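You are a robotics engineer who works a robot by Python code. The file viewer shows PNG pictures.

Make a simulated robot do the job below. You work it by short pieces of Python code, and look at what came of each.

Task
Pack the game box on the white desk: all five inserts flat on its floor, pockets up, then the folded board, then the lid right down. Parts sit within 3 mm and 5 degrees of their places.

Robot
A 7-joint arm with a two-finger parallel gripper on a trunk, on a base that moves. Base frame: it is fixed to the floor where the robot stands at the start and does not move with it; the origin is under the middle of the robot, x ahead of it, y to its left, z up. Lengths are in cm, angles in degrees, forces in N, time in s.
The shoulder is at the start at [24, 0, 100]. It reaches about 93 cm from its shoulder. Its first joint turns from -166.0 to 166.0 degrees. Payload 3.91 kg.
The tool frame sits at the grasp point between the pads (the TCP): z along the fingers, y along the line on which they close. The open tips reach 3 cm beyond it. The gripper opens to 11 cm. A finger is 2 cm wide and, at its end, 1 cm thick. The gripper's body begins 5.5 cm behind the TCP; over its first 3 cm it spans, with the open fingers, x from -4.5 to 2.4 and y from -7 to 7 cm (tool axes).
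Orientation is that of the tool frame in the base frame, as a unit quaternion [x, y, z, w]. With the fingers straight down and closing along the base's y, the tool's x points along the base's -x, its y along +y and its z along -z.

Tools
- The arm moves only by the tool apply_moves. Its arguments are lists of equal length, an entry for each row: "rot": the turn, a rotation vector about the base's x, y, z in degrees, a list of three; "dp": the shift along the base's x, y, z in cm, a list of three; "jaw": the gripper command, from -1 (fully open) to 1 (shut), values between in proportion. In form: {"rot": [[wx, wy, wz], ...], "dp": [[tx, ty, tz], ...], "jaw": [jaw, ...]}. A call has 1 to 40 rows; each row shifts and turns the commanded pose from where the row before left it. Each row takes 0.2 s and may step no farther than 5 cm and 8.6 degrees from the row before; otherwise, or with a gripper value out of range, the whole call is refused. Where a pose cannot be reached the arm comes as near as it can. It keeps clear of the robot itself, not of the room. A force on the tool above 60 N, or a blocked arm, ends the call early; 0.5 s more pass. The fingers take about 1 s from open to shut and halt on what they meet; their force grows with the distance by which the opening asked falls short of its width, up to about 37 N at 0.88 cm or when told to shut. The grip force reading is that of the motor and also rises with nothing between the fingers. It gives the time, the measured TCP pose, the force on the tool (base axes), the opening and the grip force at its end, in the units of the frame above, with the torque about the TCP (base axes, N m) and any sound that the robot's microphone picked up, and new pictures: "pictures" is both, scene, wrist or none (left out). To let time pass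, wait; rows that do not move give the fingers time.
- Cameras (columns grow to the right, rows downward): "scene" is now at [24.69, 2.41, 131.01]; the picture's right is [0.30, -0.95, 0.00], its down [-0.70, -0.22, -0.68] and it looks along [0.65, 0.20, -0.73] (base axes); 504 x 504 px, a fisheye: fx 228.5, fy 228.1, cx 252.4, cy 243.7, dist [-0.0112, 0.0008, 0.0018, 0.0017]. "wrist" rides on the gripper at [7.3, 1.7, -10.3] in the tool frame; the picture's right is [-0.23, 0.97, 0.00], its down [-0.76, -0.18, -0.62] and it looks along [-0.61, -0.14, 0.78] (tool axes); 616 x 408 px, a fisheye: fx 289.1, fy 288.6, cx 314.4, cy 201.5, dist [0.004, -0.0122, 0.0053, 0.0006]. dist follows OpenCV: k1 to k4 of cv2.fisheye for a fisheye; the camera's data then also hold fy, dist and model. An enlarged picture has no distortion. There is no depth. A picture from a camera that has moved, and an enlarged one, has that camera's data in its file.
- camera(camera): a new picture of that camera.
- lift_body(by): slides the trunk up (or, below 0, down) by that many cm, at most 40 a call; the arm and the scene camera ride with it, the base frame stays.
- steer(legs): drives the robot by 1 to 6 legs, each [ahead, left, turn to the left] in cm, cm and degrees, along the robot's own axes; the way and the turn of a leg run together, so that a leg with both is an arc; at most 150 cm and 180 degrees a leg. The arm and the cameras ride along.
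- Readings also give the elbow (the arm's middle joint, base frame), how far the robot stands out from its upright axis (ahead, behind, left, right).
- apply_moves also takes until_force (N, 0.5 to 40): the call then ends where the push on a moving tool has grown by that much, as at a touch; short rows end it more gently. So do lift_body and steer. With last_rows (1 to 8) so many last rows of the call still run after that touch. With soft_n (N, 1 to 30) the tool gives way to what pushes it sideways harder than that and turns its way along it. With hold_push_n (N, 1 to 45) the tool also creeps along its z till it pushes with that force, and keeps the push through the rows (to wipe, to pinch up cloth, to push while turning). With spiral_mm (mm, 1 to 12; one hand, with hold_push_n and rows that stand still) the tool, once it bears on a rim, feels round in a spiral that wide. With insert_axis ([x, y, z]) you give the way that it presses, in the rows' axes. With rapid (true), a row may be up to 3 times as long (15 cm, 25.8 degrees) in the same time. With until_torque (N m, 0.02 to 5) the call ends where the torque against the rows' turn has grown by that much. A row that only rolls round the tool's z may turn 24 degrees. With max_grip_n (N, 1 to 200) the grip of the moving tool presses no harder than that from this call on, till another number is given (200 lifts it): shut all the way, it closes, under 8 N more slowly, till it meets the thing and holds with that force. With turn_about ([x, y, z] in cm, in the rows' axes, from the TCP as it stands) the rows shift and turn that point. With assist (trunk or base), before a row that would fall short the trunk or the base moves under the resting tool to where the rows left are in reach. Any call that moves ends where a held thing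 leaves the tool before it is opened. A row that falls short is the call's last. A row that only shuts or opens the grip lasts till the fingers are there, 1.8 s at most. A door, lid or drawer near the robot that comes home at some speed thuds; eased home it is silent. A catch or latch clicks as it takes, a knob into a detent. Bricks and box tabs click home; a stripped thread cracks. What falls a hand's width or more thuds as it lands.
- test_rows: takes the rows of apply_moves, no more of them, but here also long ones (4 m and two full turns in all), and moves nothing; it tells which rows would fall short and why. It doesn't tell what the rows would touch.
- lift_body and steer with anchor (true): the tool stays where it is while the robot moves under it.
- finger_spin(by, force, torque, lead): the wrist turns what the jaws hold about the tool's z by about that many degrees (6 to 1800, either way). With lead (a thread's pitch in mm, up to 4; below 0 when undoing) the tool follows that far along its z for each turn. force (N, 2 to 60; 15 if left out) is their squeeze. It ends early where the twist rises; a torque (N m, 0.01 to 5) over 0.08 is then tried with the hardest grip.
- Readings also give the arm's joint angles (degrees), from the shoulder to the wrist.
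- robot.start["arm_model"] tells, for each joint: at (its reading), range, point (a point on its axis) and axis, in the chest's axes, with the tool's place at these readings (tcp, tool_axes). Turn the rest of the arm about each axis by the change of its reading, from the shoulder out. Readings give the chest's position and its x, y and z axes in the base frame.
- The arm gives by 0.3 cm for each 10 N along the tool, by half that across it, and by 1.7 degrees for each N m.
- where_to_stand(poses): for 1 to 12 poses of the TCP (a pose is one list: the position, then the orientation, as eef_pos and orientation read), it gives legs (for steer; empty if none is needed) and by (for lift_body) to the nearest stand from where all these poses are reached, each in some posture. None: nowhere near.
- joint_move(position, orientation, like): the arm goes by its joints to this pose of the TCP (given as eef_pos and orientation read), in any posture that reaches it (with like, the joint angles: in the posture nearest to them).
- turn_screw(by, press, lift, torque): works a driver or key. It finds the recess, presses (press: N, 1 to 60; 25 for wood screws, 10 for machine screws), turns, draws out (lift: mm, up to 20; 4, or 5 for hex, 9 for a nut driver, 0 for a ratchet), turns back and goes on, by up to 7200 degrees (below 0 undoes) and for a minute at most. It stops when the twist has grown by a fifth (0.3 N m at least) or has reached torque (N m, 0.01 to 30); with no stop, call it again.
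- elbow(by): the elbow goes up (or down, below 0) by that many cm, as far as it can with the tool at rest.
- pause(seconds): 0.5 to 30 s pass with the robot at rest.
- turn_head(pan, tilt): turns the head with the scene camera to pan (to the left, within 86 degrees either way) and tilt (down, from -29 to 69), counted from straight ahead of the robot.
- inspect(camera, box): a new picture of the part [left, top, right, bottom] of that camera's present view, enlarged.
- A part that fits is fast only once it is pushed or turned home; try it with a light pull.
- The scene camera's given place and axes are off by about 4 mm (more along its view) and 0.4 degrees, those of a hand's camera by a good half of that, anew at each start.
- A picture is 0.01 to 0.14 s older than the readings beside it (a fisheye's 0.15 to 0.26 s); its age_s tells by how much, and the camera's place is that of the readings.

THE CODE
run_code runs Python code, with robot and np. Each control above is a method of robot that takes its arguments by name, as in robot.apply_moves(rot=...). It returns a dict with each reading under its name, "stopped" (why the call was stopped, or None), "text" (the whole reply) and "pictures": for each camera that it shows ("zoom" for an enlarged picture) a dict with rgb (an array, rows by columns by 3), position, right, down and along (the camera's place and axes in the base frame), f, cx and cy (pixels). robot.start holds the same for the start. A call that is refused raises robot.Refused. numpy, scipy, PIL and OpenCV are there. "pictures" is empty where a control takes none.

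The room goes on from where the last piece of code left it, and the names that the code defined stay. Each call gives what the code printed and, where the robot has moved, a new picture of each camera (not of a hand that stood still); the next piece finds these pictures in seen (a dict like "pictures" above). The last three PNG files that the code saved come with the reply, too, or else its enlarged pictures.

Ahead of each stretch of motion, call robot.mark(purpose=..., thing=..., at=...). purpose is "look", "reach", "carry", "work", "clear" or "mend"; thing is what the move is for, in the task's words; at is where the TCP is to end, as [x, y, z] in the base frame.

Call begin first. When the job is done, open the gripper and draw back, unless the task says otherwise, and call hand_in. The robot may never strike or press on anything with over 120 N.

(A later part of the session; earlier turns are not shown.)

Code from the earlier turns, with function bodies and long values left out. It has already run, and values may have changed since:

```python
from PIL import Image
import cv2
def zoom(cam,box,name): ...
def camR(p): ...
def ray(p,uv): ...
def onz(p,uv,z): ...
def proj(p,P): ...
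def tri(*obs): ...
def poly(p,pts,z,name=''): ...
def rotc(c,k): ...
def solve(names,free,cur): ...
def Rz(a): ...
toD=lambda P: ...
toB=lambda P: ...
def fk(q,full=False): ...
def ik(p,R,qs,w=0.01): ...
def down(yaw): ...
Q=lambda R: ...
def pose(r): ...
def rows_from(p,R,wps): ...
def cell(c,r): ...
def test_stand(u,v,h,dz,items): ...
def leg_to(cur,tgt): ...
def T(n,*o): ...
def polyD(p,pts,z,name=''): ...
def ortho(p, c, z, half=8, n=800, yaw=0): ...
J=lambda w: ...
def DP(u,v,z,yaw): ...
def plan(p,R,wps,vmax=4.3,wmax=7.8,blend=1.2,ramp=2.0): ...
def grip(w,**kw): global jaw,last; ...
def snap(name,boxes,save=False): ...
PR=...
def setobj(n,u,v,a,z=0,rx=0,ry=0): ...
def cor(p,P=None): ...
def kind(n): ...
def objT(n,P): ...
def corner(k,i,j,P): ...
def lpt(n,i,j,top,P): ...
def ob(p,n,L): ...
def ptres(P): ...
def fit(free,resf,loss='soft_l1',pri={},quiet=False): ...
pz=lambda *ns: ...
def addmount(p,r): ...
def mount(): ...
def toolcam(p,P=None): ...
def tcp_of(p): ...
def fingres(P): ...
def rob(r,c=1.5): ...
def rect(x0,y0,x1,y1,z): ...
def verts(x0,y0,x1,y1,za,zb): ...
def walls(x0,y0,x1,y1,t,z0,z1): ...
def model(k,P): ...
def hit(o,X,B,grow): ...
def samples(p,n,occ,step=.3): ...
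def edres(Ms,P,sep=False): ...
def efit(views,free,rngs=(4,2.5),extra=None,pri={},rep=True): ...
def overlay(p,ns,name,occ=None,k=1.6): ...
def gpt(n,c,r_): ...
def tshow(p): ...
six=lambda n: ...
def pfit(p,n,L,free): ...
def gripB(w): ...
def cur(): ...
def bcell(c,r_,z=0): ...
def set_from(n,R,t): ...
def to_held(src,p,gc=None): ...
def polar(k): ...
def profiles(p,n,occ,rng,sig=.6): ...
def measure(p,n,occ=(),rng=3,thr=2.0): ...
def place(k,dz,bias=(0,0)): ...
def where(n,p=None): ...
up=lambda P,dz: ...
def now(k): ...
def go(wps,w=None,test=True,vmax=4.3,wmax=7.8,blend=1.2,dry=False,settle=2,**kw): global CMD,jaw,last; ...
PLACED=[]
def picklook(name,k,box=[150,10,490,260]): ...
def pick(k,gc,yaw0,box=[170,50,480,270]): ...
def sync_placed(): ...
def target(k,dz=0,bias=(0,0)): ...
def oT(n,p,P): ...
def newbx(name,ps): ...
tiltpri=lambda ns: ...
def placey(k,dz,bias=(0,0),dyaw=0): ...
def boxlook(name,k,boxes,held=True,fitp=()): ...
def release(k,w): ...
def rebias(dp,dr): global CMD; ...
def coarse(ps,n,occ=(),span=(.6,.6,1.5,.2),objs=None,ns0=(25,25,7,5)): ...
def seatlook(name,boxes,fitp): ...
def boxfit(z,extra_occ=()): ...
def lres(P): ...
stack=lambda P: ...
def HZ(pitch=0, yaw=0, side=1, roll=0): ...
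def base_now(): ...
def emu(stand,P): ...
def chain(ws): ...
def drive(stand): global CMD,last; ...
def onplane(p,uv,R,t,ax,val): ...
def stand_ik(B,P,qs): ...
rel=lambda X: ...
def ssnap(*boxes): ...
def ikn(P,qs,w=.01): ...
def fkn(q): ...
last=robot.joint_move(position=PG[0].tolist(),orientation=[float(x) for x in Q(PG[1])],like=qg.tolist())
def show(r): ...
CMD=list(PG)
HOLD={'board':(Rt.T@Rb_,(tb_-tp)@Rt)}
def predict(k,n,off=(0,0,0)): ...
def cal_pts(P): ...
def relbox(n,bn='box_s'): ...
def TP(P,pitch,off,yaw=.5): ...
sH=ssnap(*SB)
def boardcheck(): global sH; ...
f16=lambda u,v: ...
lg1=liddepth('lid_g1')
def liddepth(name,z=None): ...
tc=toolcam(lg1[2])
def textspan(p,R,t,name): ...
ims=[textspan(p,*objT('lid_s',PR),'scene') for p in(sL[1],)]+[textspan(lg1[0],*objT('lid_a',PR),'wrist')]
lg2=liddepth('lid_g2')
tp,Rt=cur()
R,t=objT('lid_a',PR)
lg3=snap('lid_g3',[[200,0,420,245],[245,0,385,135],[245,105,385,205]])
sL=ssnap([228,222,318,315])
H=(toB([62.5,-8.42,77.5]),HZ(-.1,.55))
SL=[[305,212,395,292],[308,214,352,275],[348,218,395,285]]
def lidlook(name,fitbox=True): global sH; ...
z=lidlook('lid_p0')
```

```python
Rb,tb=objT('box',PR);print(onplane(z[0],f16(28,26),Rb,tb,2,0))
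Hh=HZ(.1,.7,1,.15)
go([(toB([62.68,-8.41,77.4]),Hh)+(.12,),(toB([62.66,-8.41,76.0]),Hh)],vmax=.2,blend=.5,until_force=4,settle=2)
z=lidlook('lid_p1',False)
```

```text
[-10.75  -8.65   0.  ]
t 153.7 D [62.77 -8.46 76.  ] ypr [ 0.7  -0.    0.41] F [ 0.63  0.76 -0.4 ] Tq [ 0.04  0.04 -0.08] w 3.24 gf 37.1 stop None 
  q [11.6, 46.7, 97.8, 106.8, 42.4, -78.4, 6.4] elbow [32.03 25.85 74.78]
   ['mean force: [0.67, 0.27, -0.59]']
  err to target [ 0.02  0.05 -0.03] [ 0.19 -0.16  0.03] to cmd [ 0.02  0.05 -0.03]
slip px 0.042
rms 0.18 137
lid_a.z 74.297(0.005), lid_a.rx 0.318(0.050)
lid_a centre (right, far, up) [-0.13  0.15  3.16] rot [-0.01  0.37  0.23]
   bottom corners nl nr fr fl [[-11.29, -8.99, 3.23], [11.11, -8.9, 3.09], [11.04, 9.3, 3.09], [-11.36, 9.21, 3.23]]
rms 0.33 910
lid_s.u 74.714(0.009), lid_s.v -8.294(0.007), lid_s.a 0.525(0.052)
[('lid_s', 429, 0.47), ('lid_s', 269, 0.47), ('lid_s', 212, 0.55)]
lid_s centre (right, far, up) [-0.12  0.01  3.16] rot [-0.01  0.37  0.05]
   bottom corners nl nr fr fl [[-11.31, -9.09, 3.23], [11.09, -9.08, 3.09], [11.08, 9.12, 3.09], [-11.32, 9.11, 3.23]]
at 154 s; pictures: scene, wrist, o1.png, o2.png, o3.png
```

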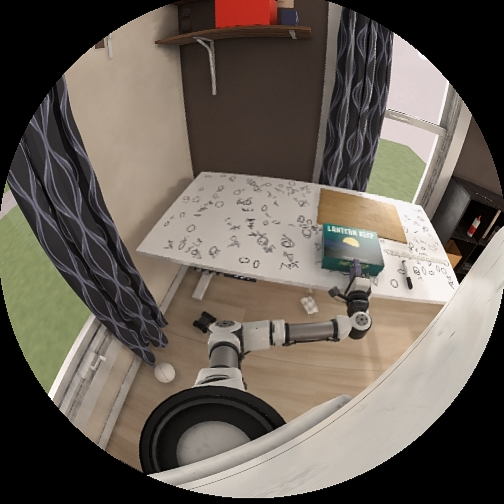

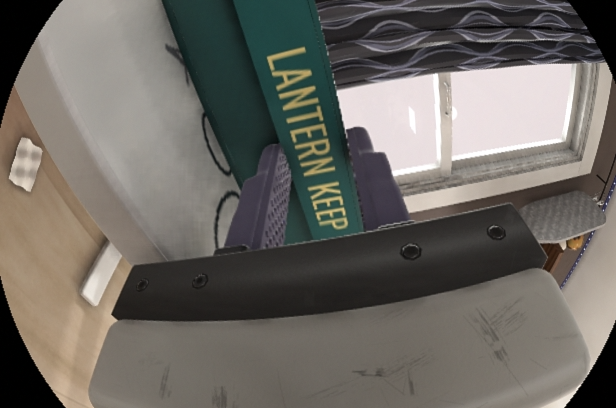

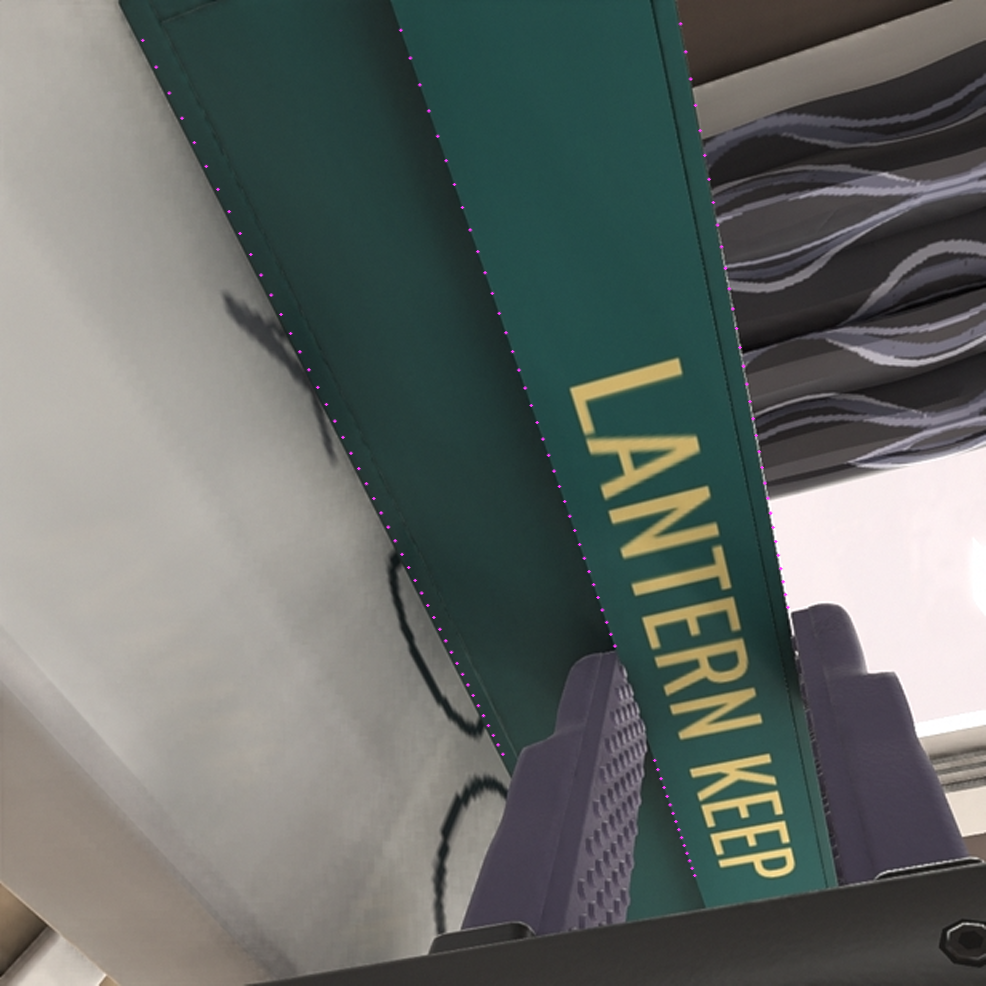

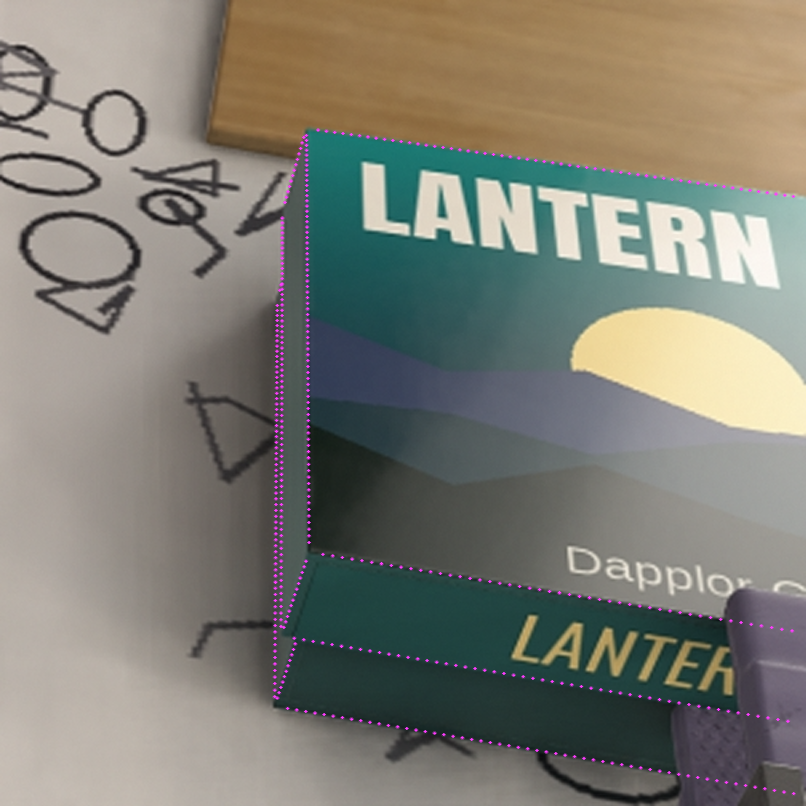

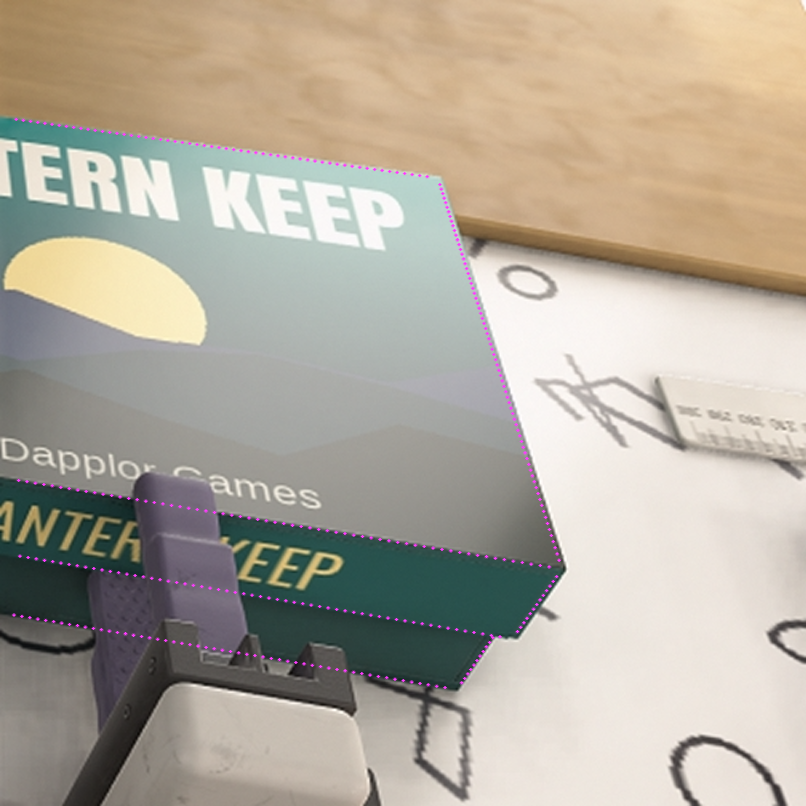

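```python
LC=(0,-1.62,3)
c=toD(CMD[0]+CMD[1]@LC);print(c)
E=TP((c[0]-.06,c[1]-.06,c[2]-.95),2,LC,.62)
go([E],vmax=.25,blend=.5,until_force=5,settle=0)
assert last['stopped'] is None
robot.mark(purpose='clear',thing='lid',at=(E[0]+toB([-1.8,0,0])).tolist())
grip(3.8)
go([(E[0]+toB([-1.6,0,0]),E[1])],vmax=.45,blend=.6,settle=1)
z=snap('lid_r',[[150,0,400,250]]);sH=ssnap(*SL)
Rb,tb=objT('box',PR);set_from('lid_a',Rb,tb+[0,0,1.32]);Rs,ts=objT('box_s',PR);set_from('lid_s',Rs,ts+[0,0,1.32])
overlay(z[0],['box','lid_a'],'o1.png',['box','lid_a','board_s']);overlay(sH[0],['box','lid_s'],'o2.png',['box','lid_s','board_s'])
```

```text
[65.66 -8.37 74.37]
t 155.1 D [62.74 -8.6  75.2 ] ypr [ 0.59  1.57 -0.06] F [ 1.03  0.33 -1.  ] Tq [ 0.05  0.02 -0.07] w 3.24 gf 36.9 stop None 
  q [11.7, 46.7, 98.0, 106.6, 40.8, -78.6, 6.2] elbow [32.04 25.8  74.6 ]
  err to target [ 0.01 -0.12  0.02] [ 0.14 -0.33  0.02] to cmd [ 0.01 -0.12  0.02]
t 155.9 D [62.65 -8.65 75.22] ypr [0.59 2.03 0.  ] F [ 0.   0.  -0.4] Tq [0.02 0.02 0.02] w 3.85 gf 0.5 stop None 
  q [11.8, 46.7, 97.7, 106.8, 40.2, -78.6, 6.5] elbow [32.16 25.89 74.69]
   ['mean force: [0.42, 0.17, -0.62]']
t 157.2 D [61.   -8.43 75.24] ypr [0.59 1.9  0.1 ] F [-0.11 -0.38  0.7 ] Tq [-0.    0.03 -0.01] w 3.84 gf 0.0 stop None 
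  q [10.3, 45.7, 99.6, 109.3, 41.4, -80.2, 7.3] elbow [31.36 26.09 74.21]
  err to target [-0.04  0.06  0.05] [-0.02 -0.03  0.03] to cmd [-0.04  0.06  0.05]
at 157 s; pictures: scene, wrist, o1.png, o2.png
```

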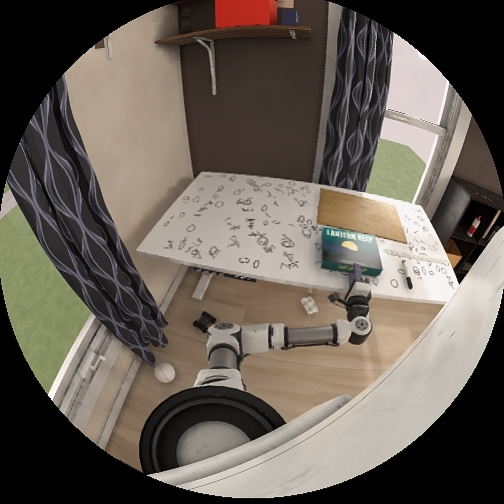

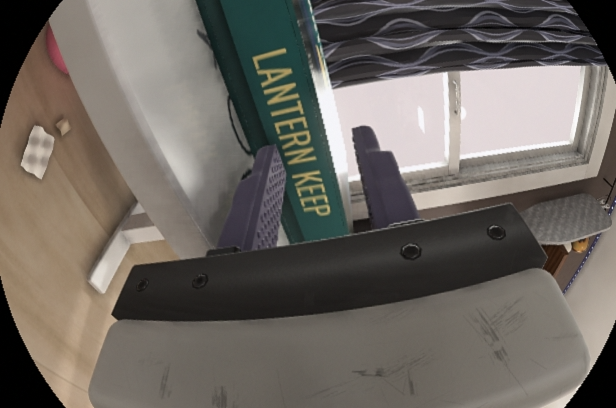

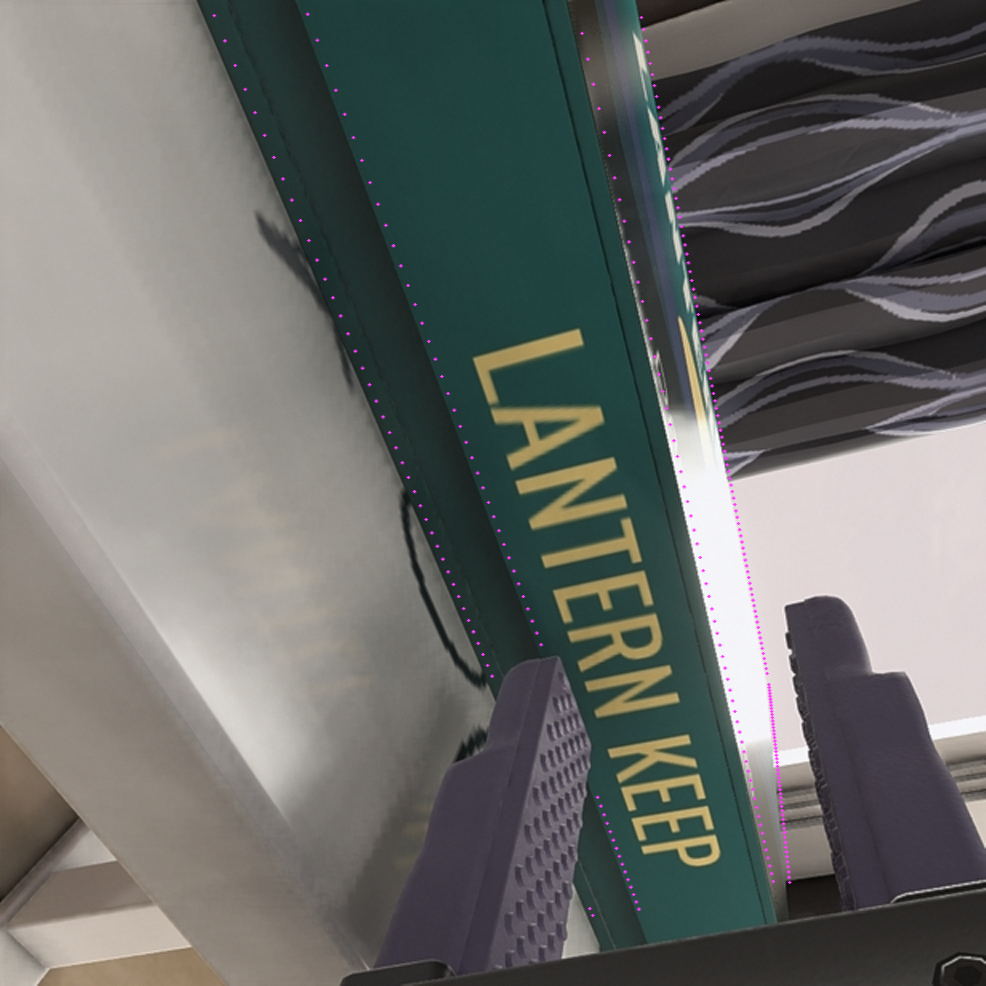

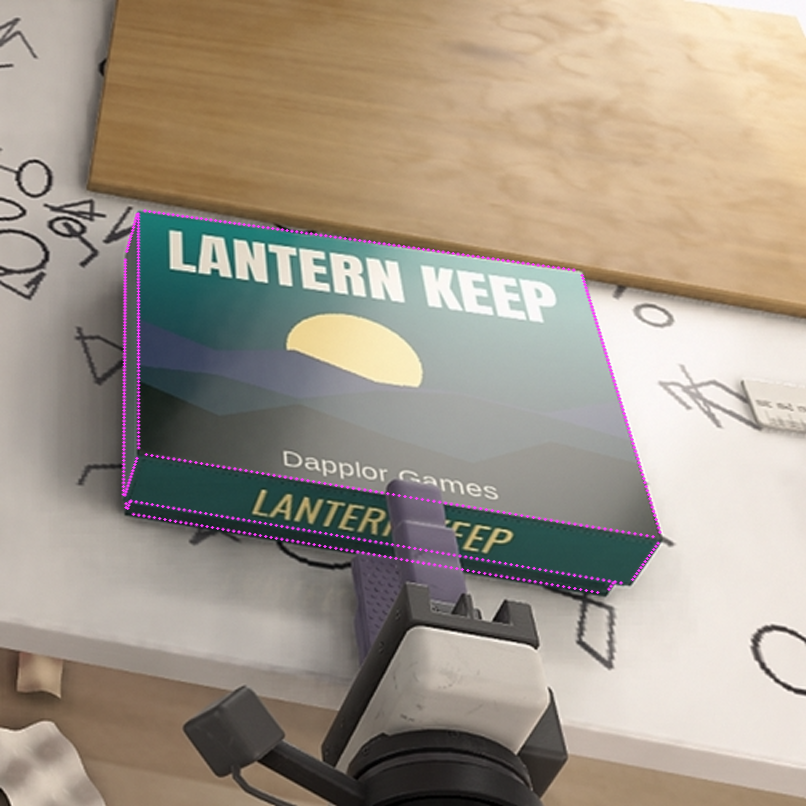

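```python
def lidseat(z):
    efit([(p,['box'],['lid_a','board_s']+PLACED) for p in z],['box.z'],rngs=(9,4,2),rep=False)
    efit([(p,['lid_a'],['box']) for p in z],['lid_a.z','lid_a.rx','lid_a.ry'],rngs=(5,3,2),rep=False);relbox('lid_a','box')
PR['box.u']=74.38;PR['lid_a.u']=74.28;PR['lid_a.z']-=.13;PR['box.rx']=PR['lid_a.rx']=0;lidseat(z)
sPre=sH
OC=(0,-.9,2.9)
E=TP((74.3,-8.45,75.0),45,OC)
robot.mark(purpose='reach',thing='lid',at=TP((74.3,-8.45,75.7),45,OC)[0].tolist())
go([(toB([61,-8.45,80.5]),HZ(15,.5)),TP((74.0,-8.45,78),44,OC),TP((74.3,-8.45,76.4),45,OC)+(1.,)],w=0,vmax=2.6,wmax=6.5,settle=0)
robot.mark(purpose='work',thing='lid',at=E[0].tolist())
go([E],vmax=.2,blend=.4,until_force=14,settle=2)
tp,Rt=cur();print('tip',toD(tp+Rt@OC))
```

```text
rms 0.14 36
box.z -0.061(0.010)
rms 0.16 207
lid_a.z 72.344(0.007), lid_a.rx -0.006(0.056), lid_a.ry -0.016(0.048)
lid_a centre (right, far, up) [-0.   -0.1   1.43] rot [ 0.02 -0.01 -0.  ]
   bottom corners nl nr fr fl [[-11.2, -9.2, 1.42], [11.2, -9.2, 1.42], [11.2, 9.0, 1.43], [-11.2, 9.0, 1.43]]
t 159.7 D [72.88 -8.35 79.07] ypr [ 0.22 44.82 -0.36] F [-0.05 -0.19 -0.2 ] Tq [-0.01  0.01 -0.01] w 0.01 gf 27.5 stop None 
  q [28.3, 58.9, 64.3, 88.4, -16.8, -86.4, 34.1] elbow [39.3  20.42 82.42]
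  err to target [-0.03  0.02 -0.1 ] [-0.21 -0.36  0.02] to cmd [-0.03  0.02 -0.1 ]
t 161.9 D [72.95 -8.44 78.21] ypr [ 0.17 44.14 -0.54] F [-2.46  0.49 11.4 ] Tq [ 0.   -0.1   0.01] w 0.01 gf 27.4 stop None 
  q [28.1, 58.1, 64.8, 88.3, -15.8, -85.3, 33.9] elbow [39.05 20.48 82.02]
   ['mean force: [-2.72, -0.83, 11.15]']
  err to target [0.   0.1  0.64] [-0.25 -0.98  0.08] to cmd [0.   0.1  0.64]
tip [74.35 -8.36 75.67]
at 162 s; pictures: scene, wrist
```

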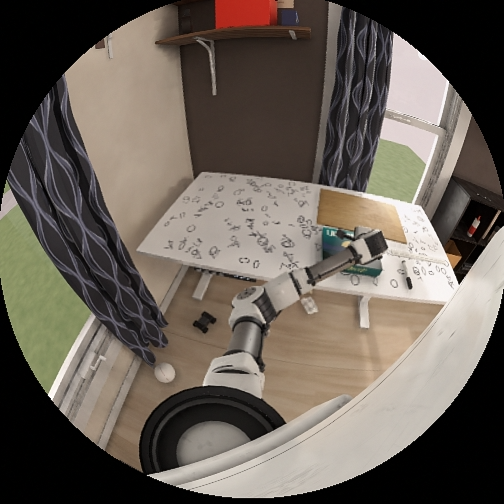

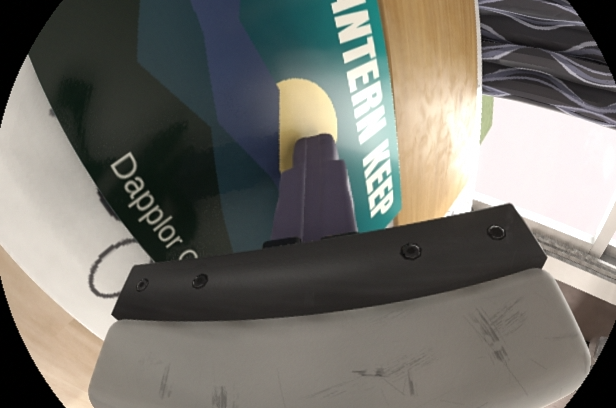

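```python
F=(toB([61,-8.4,86.5]),HZ(35,.5))
robot.mark(purpose='clear',thing='lid',at=F[0].tolist())
go([(CMD[0]+toB([-.3,0,4.5]),CMD[1]),F],w=8,vmax=2.6,blend=.9,settle=1)
sH=ssnap(*SL);z=snap('end',[[130,0,420,250]])
Rs,ts=objT('box_s',PR);set_from('lid_s',Rs,ts+[0,0,1.37])
efit([(p,['lid_s'],[]) for p in sPre],pz('lid_s')+['lid_s.rx','lid_s.ry'],rngs=(5,3,2));relbox('lid_s')
efit([(p,['lid_s'],[]) for p in sH[:2]],pz('lid_s'),rngs=(3,2));relbox('lid_s')
overlay(sH[0],['box','lid_s'],'o1.png',['box','lid_s','board_s']);overlay(z[0],['box','lid_a'],'o2.png',['box','lid_a','board_s'])
sAll=ssnap([290,170,470,320])[0];Image.fromarray(sAll['rgb']).save('o3.png')
```

```text
t 163.9 D [61.   -8.56 86.51] ypr [ 0.31 34.85  0.05] F [-0.01  0.32  0.9 ] Tq [0. 0. 0.] w 7.94 gf 0.1 stop None 
  q [22.9, 57.1, 69.6, 116.3, -8.2, -103.2, 27.8] elbow [38.13 22.87 81.56]
  err to target [ 0.02 -0.16 -0.1 ] [-0.01 -0.41 -0.15] to cmd [ 0.02 -0.16 -0.1 ]
rms 0.21 905
lid_s.u 74.545(0.010), lid_s.v -8.393(0.007), lid_s.a 0.331(0.054), lid_s.rx -0.320(0.068), lid_s.ry -0.011(0.055)
[('lid_s', 428, 0.16), ('lid_s', 270, 0.26), ('lid_s', 207, 0.34)]
lid_s centre (right, far, up) [-0.02 -0.15  1.37] rot [ 0.01 -0.32 -0.15]
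   bottom corners nl nr fr fl [[-11.24, -9.23, 1.31], [11.16, -9.28, 1.43], [11.2, 8.92, 1.43], [-11.19, 8.97, 1.31]]
rms 0.22 625
lid_s.u 74.560(0.012), lid_s.v -8.364(0.007), lid_s.a 0.370(0.059)
[('lid_s', 357, 0.19), ('lid_s', 268, 0.29)]
lid_s centre (right, far, up) [-0.05 -0.14  1.37] rot [ 0.01 -0.32 -0.11]
   bottom corners nl nr fr fl [[-11.26, -9.22, 1.31], [11.14, -9.26, 1.43], [11.17, 8.94, 1.43], [-11.23, 8.98, 1.31]]
at 164 s; pictures: scene, wrist, o1.png, o2.png, o3.png
```

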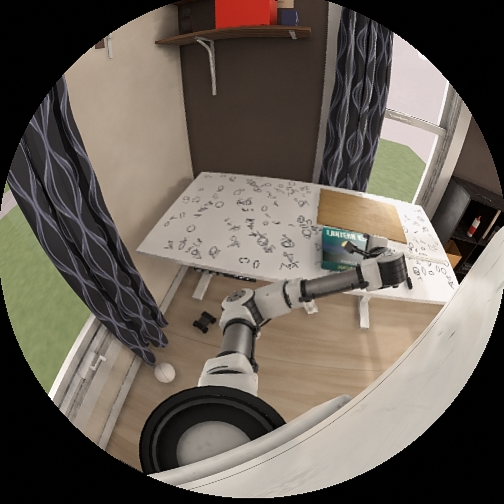

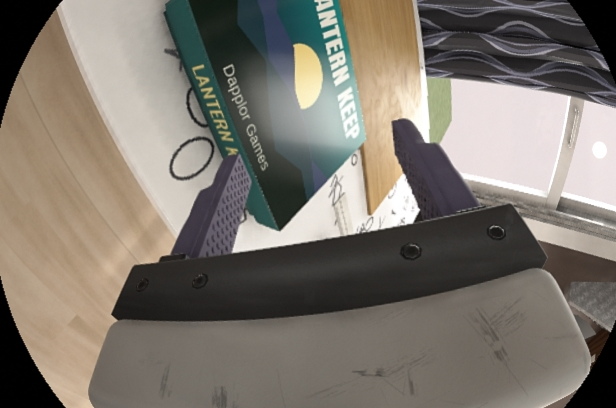

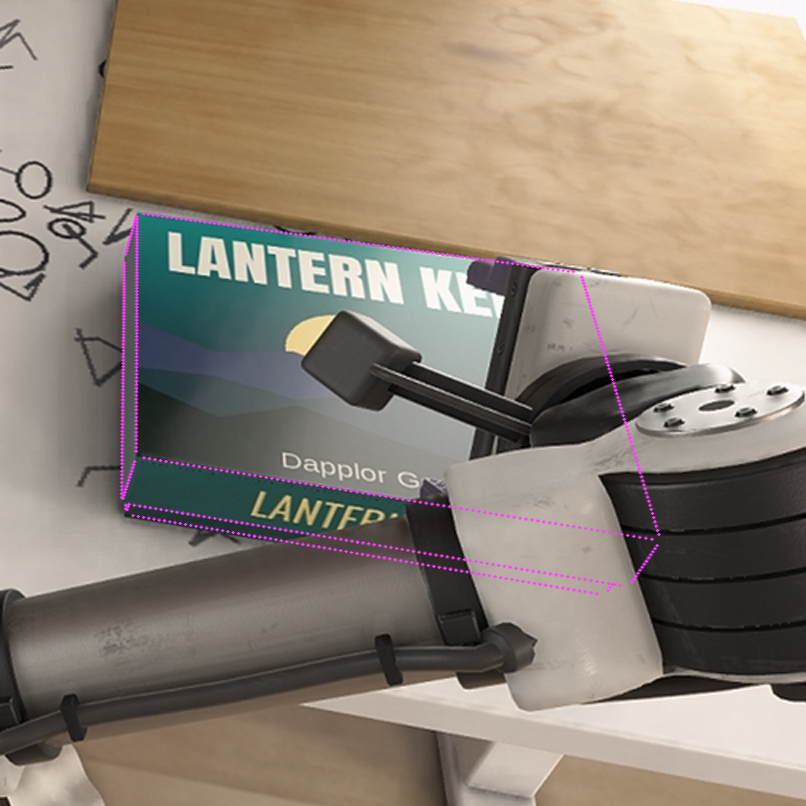

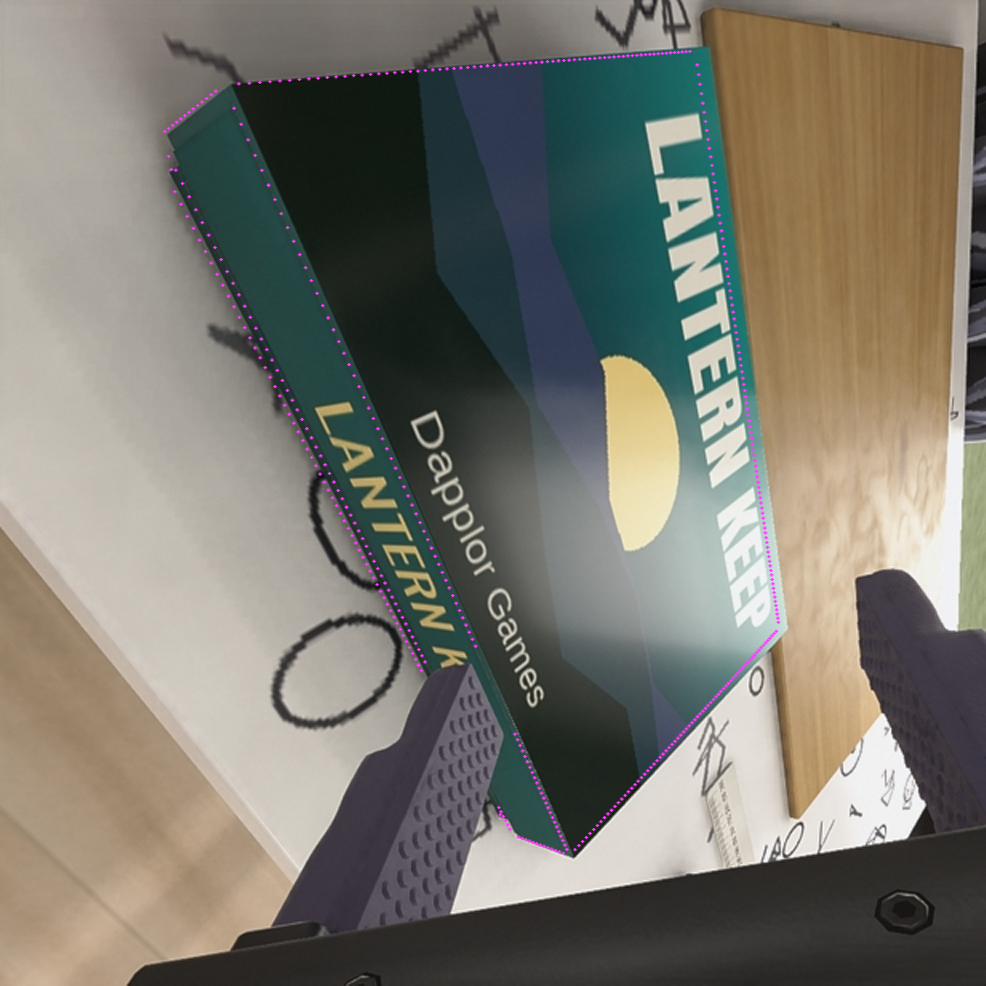

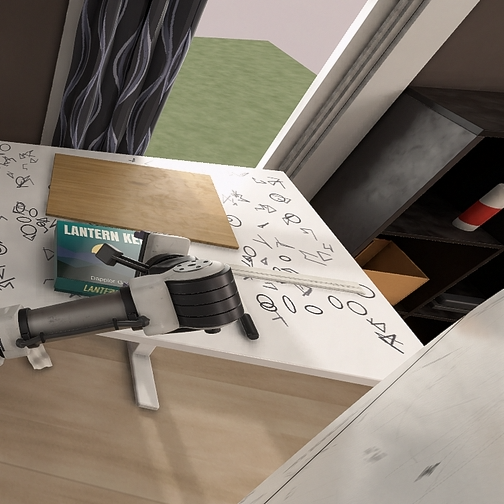

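Request:
hand_in()

```text
Handed in.
```

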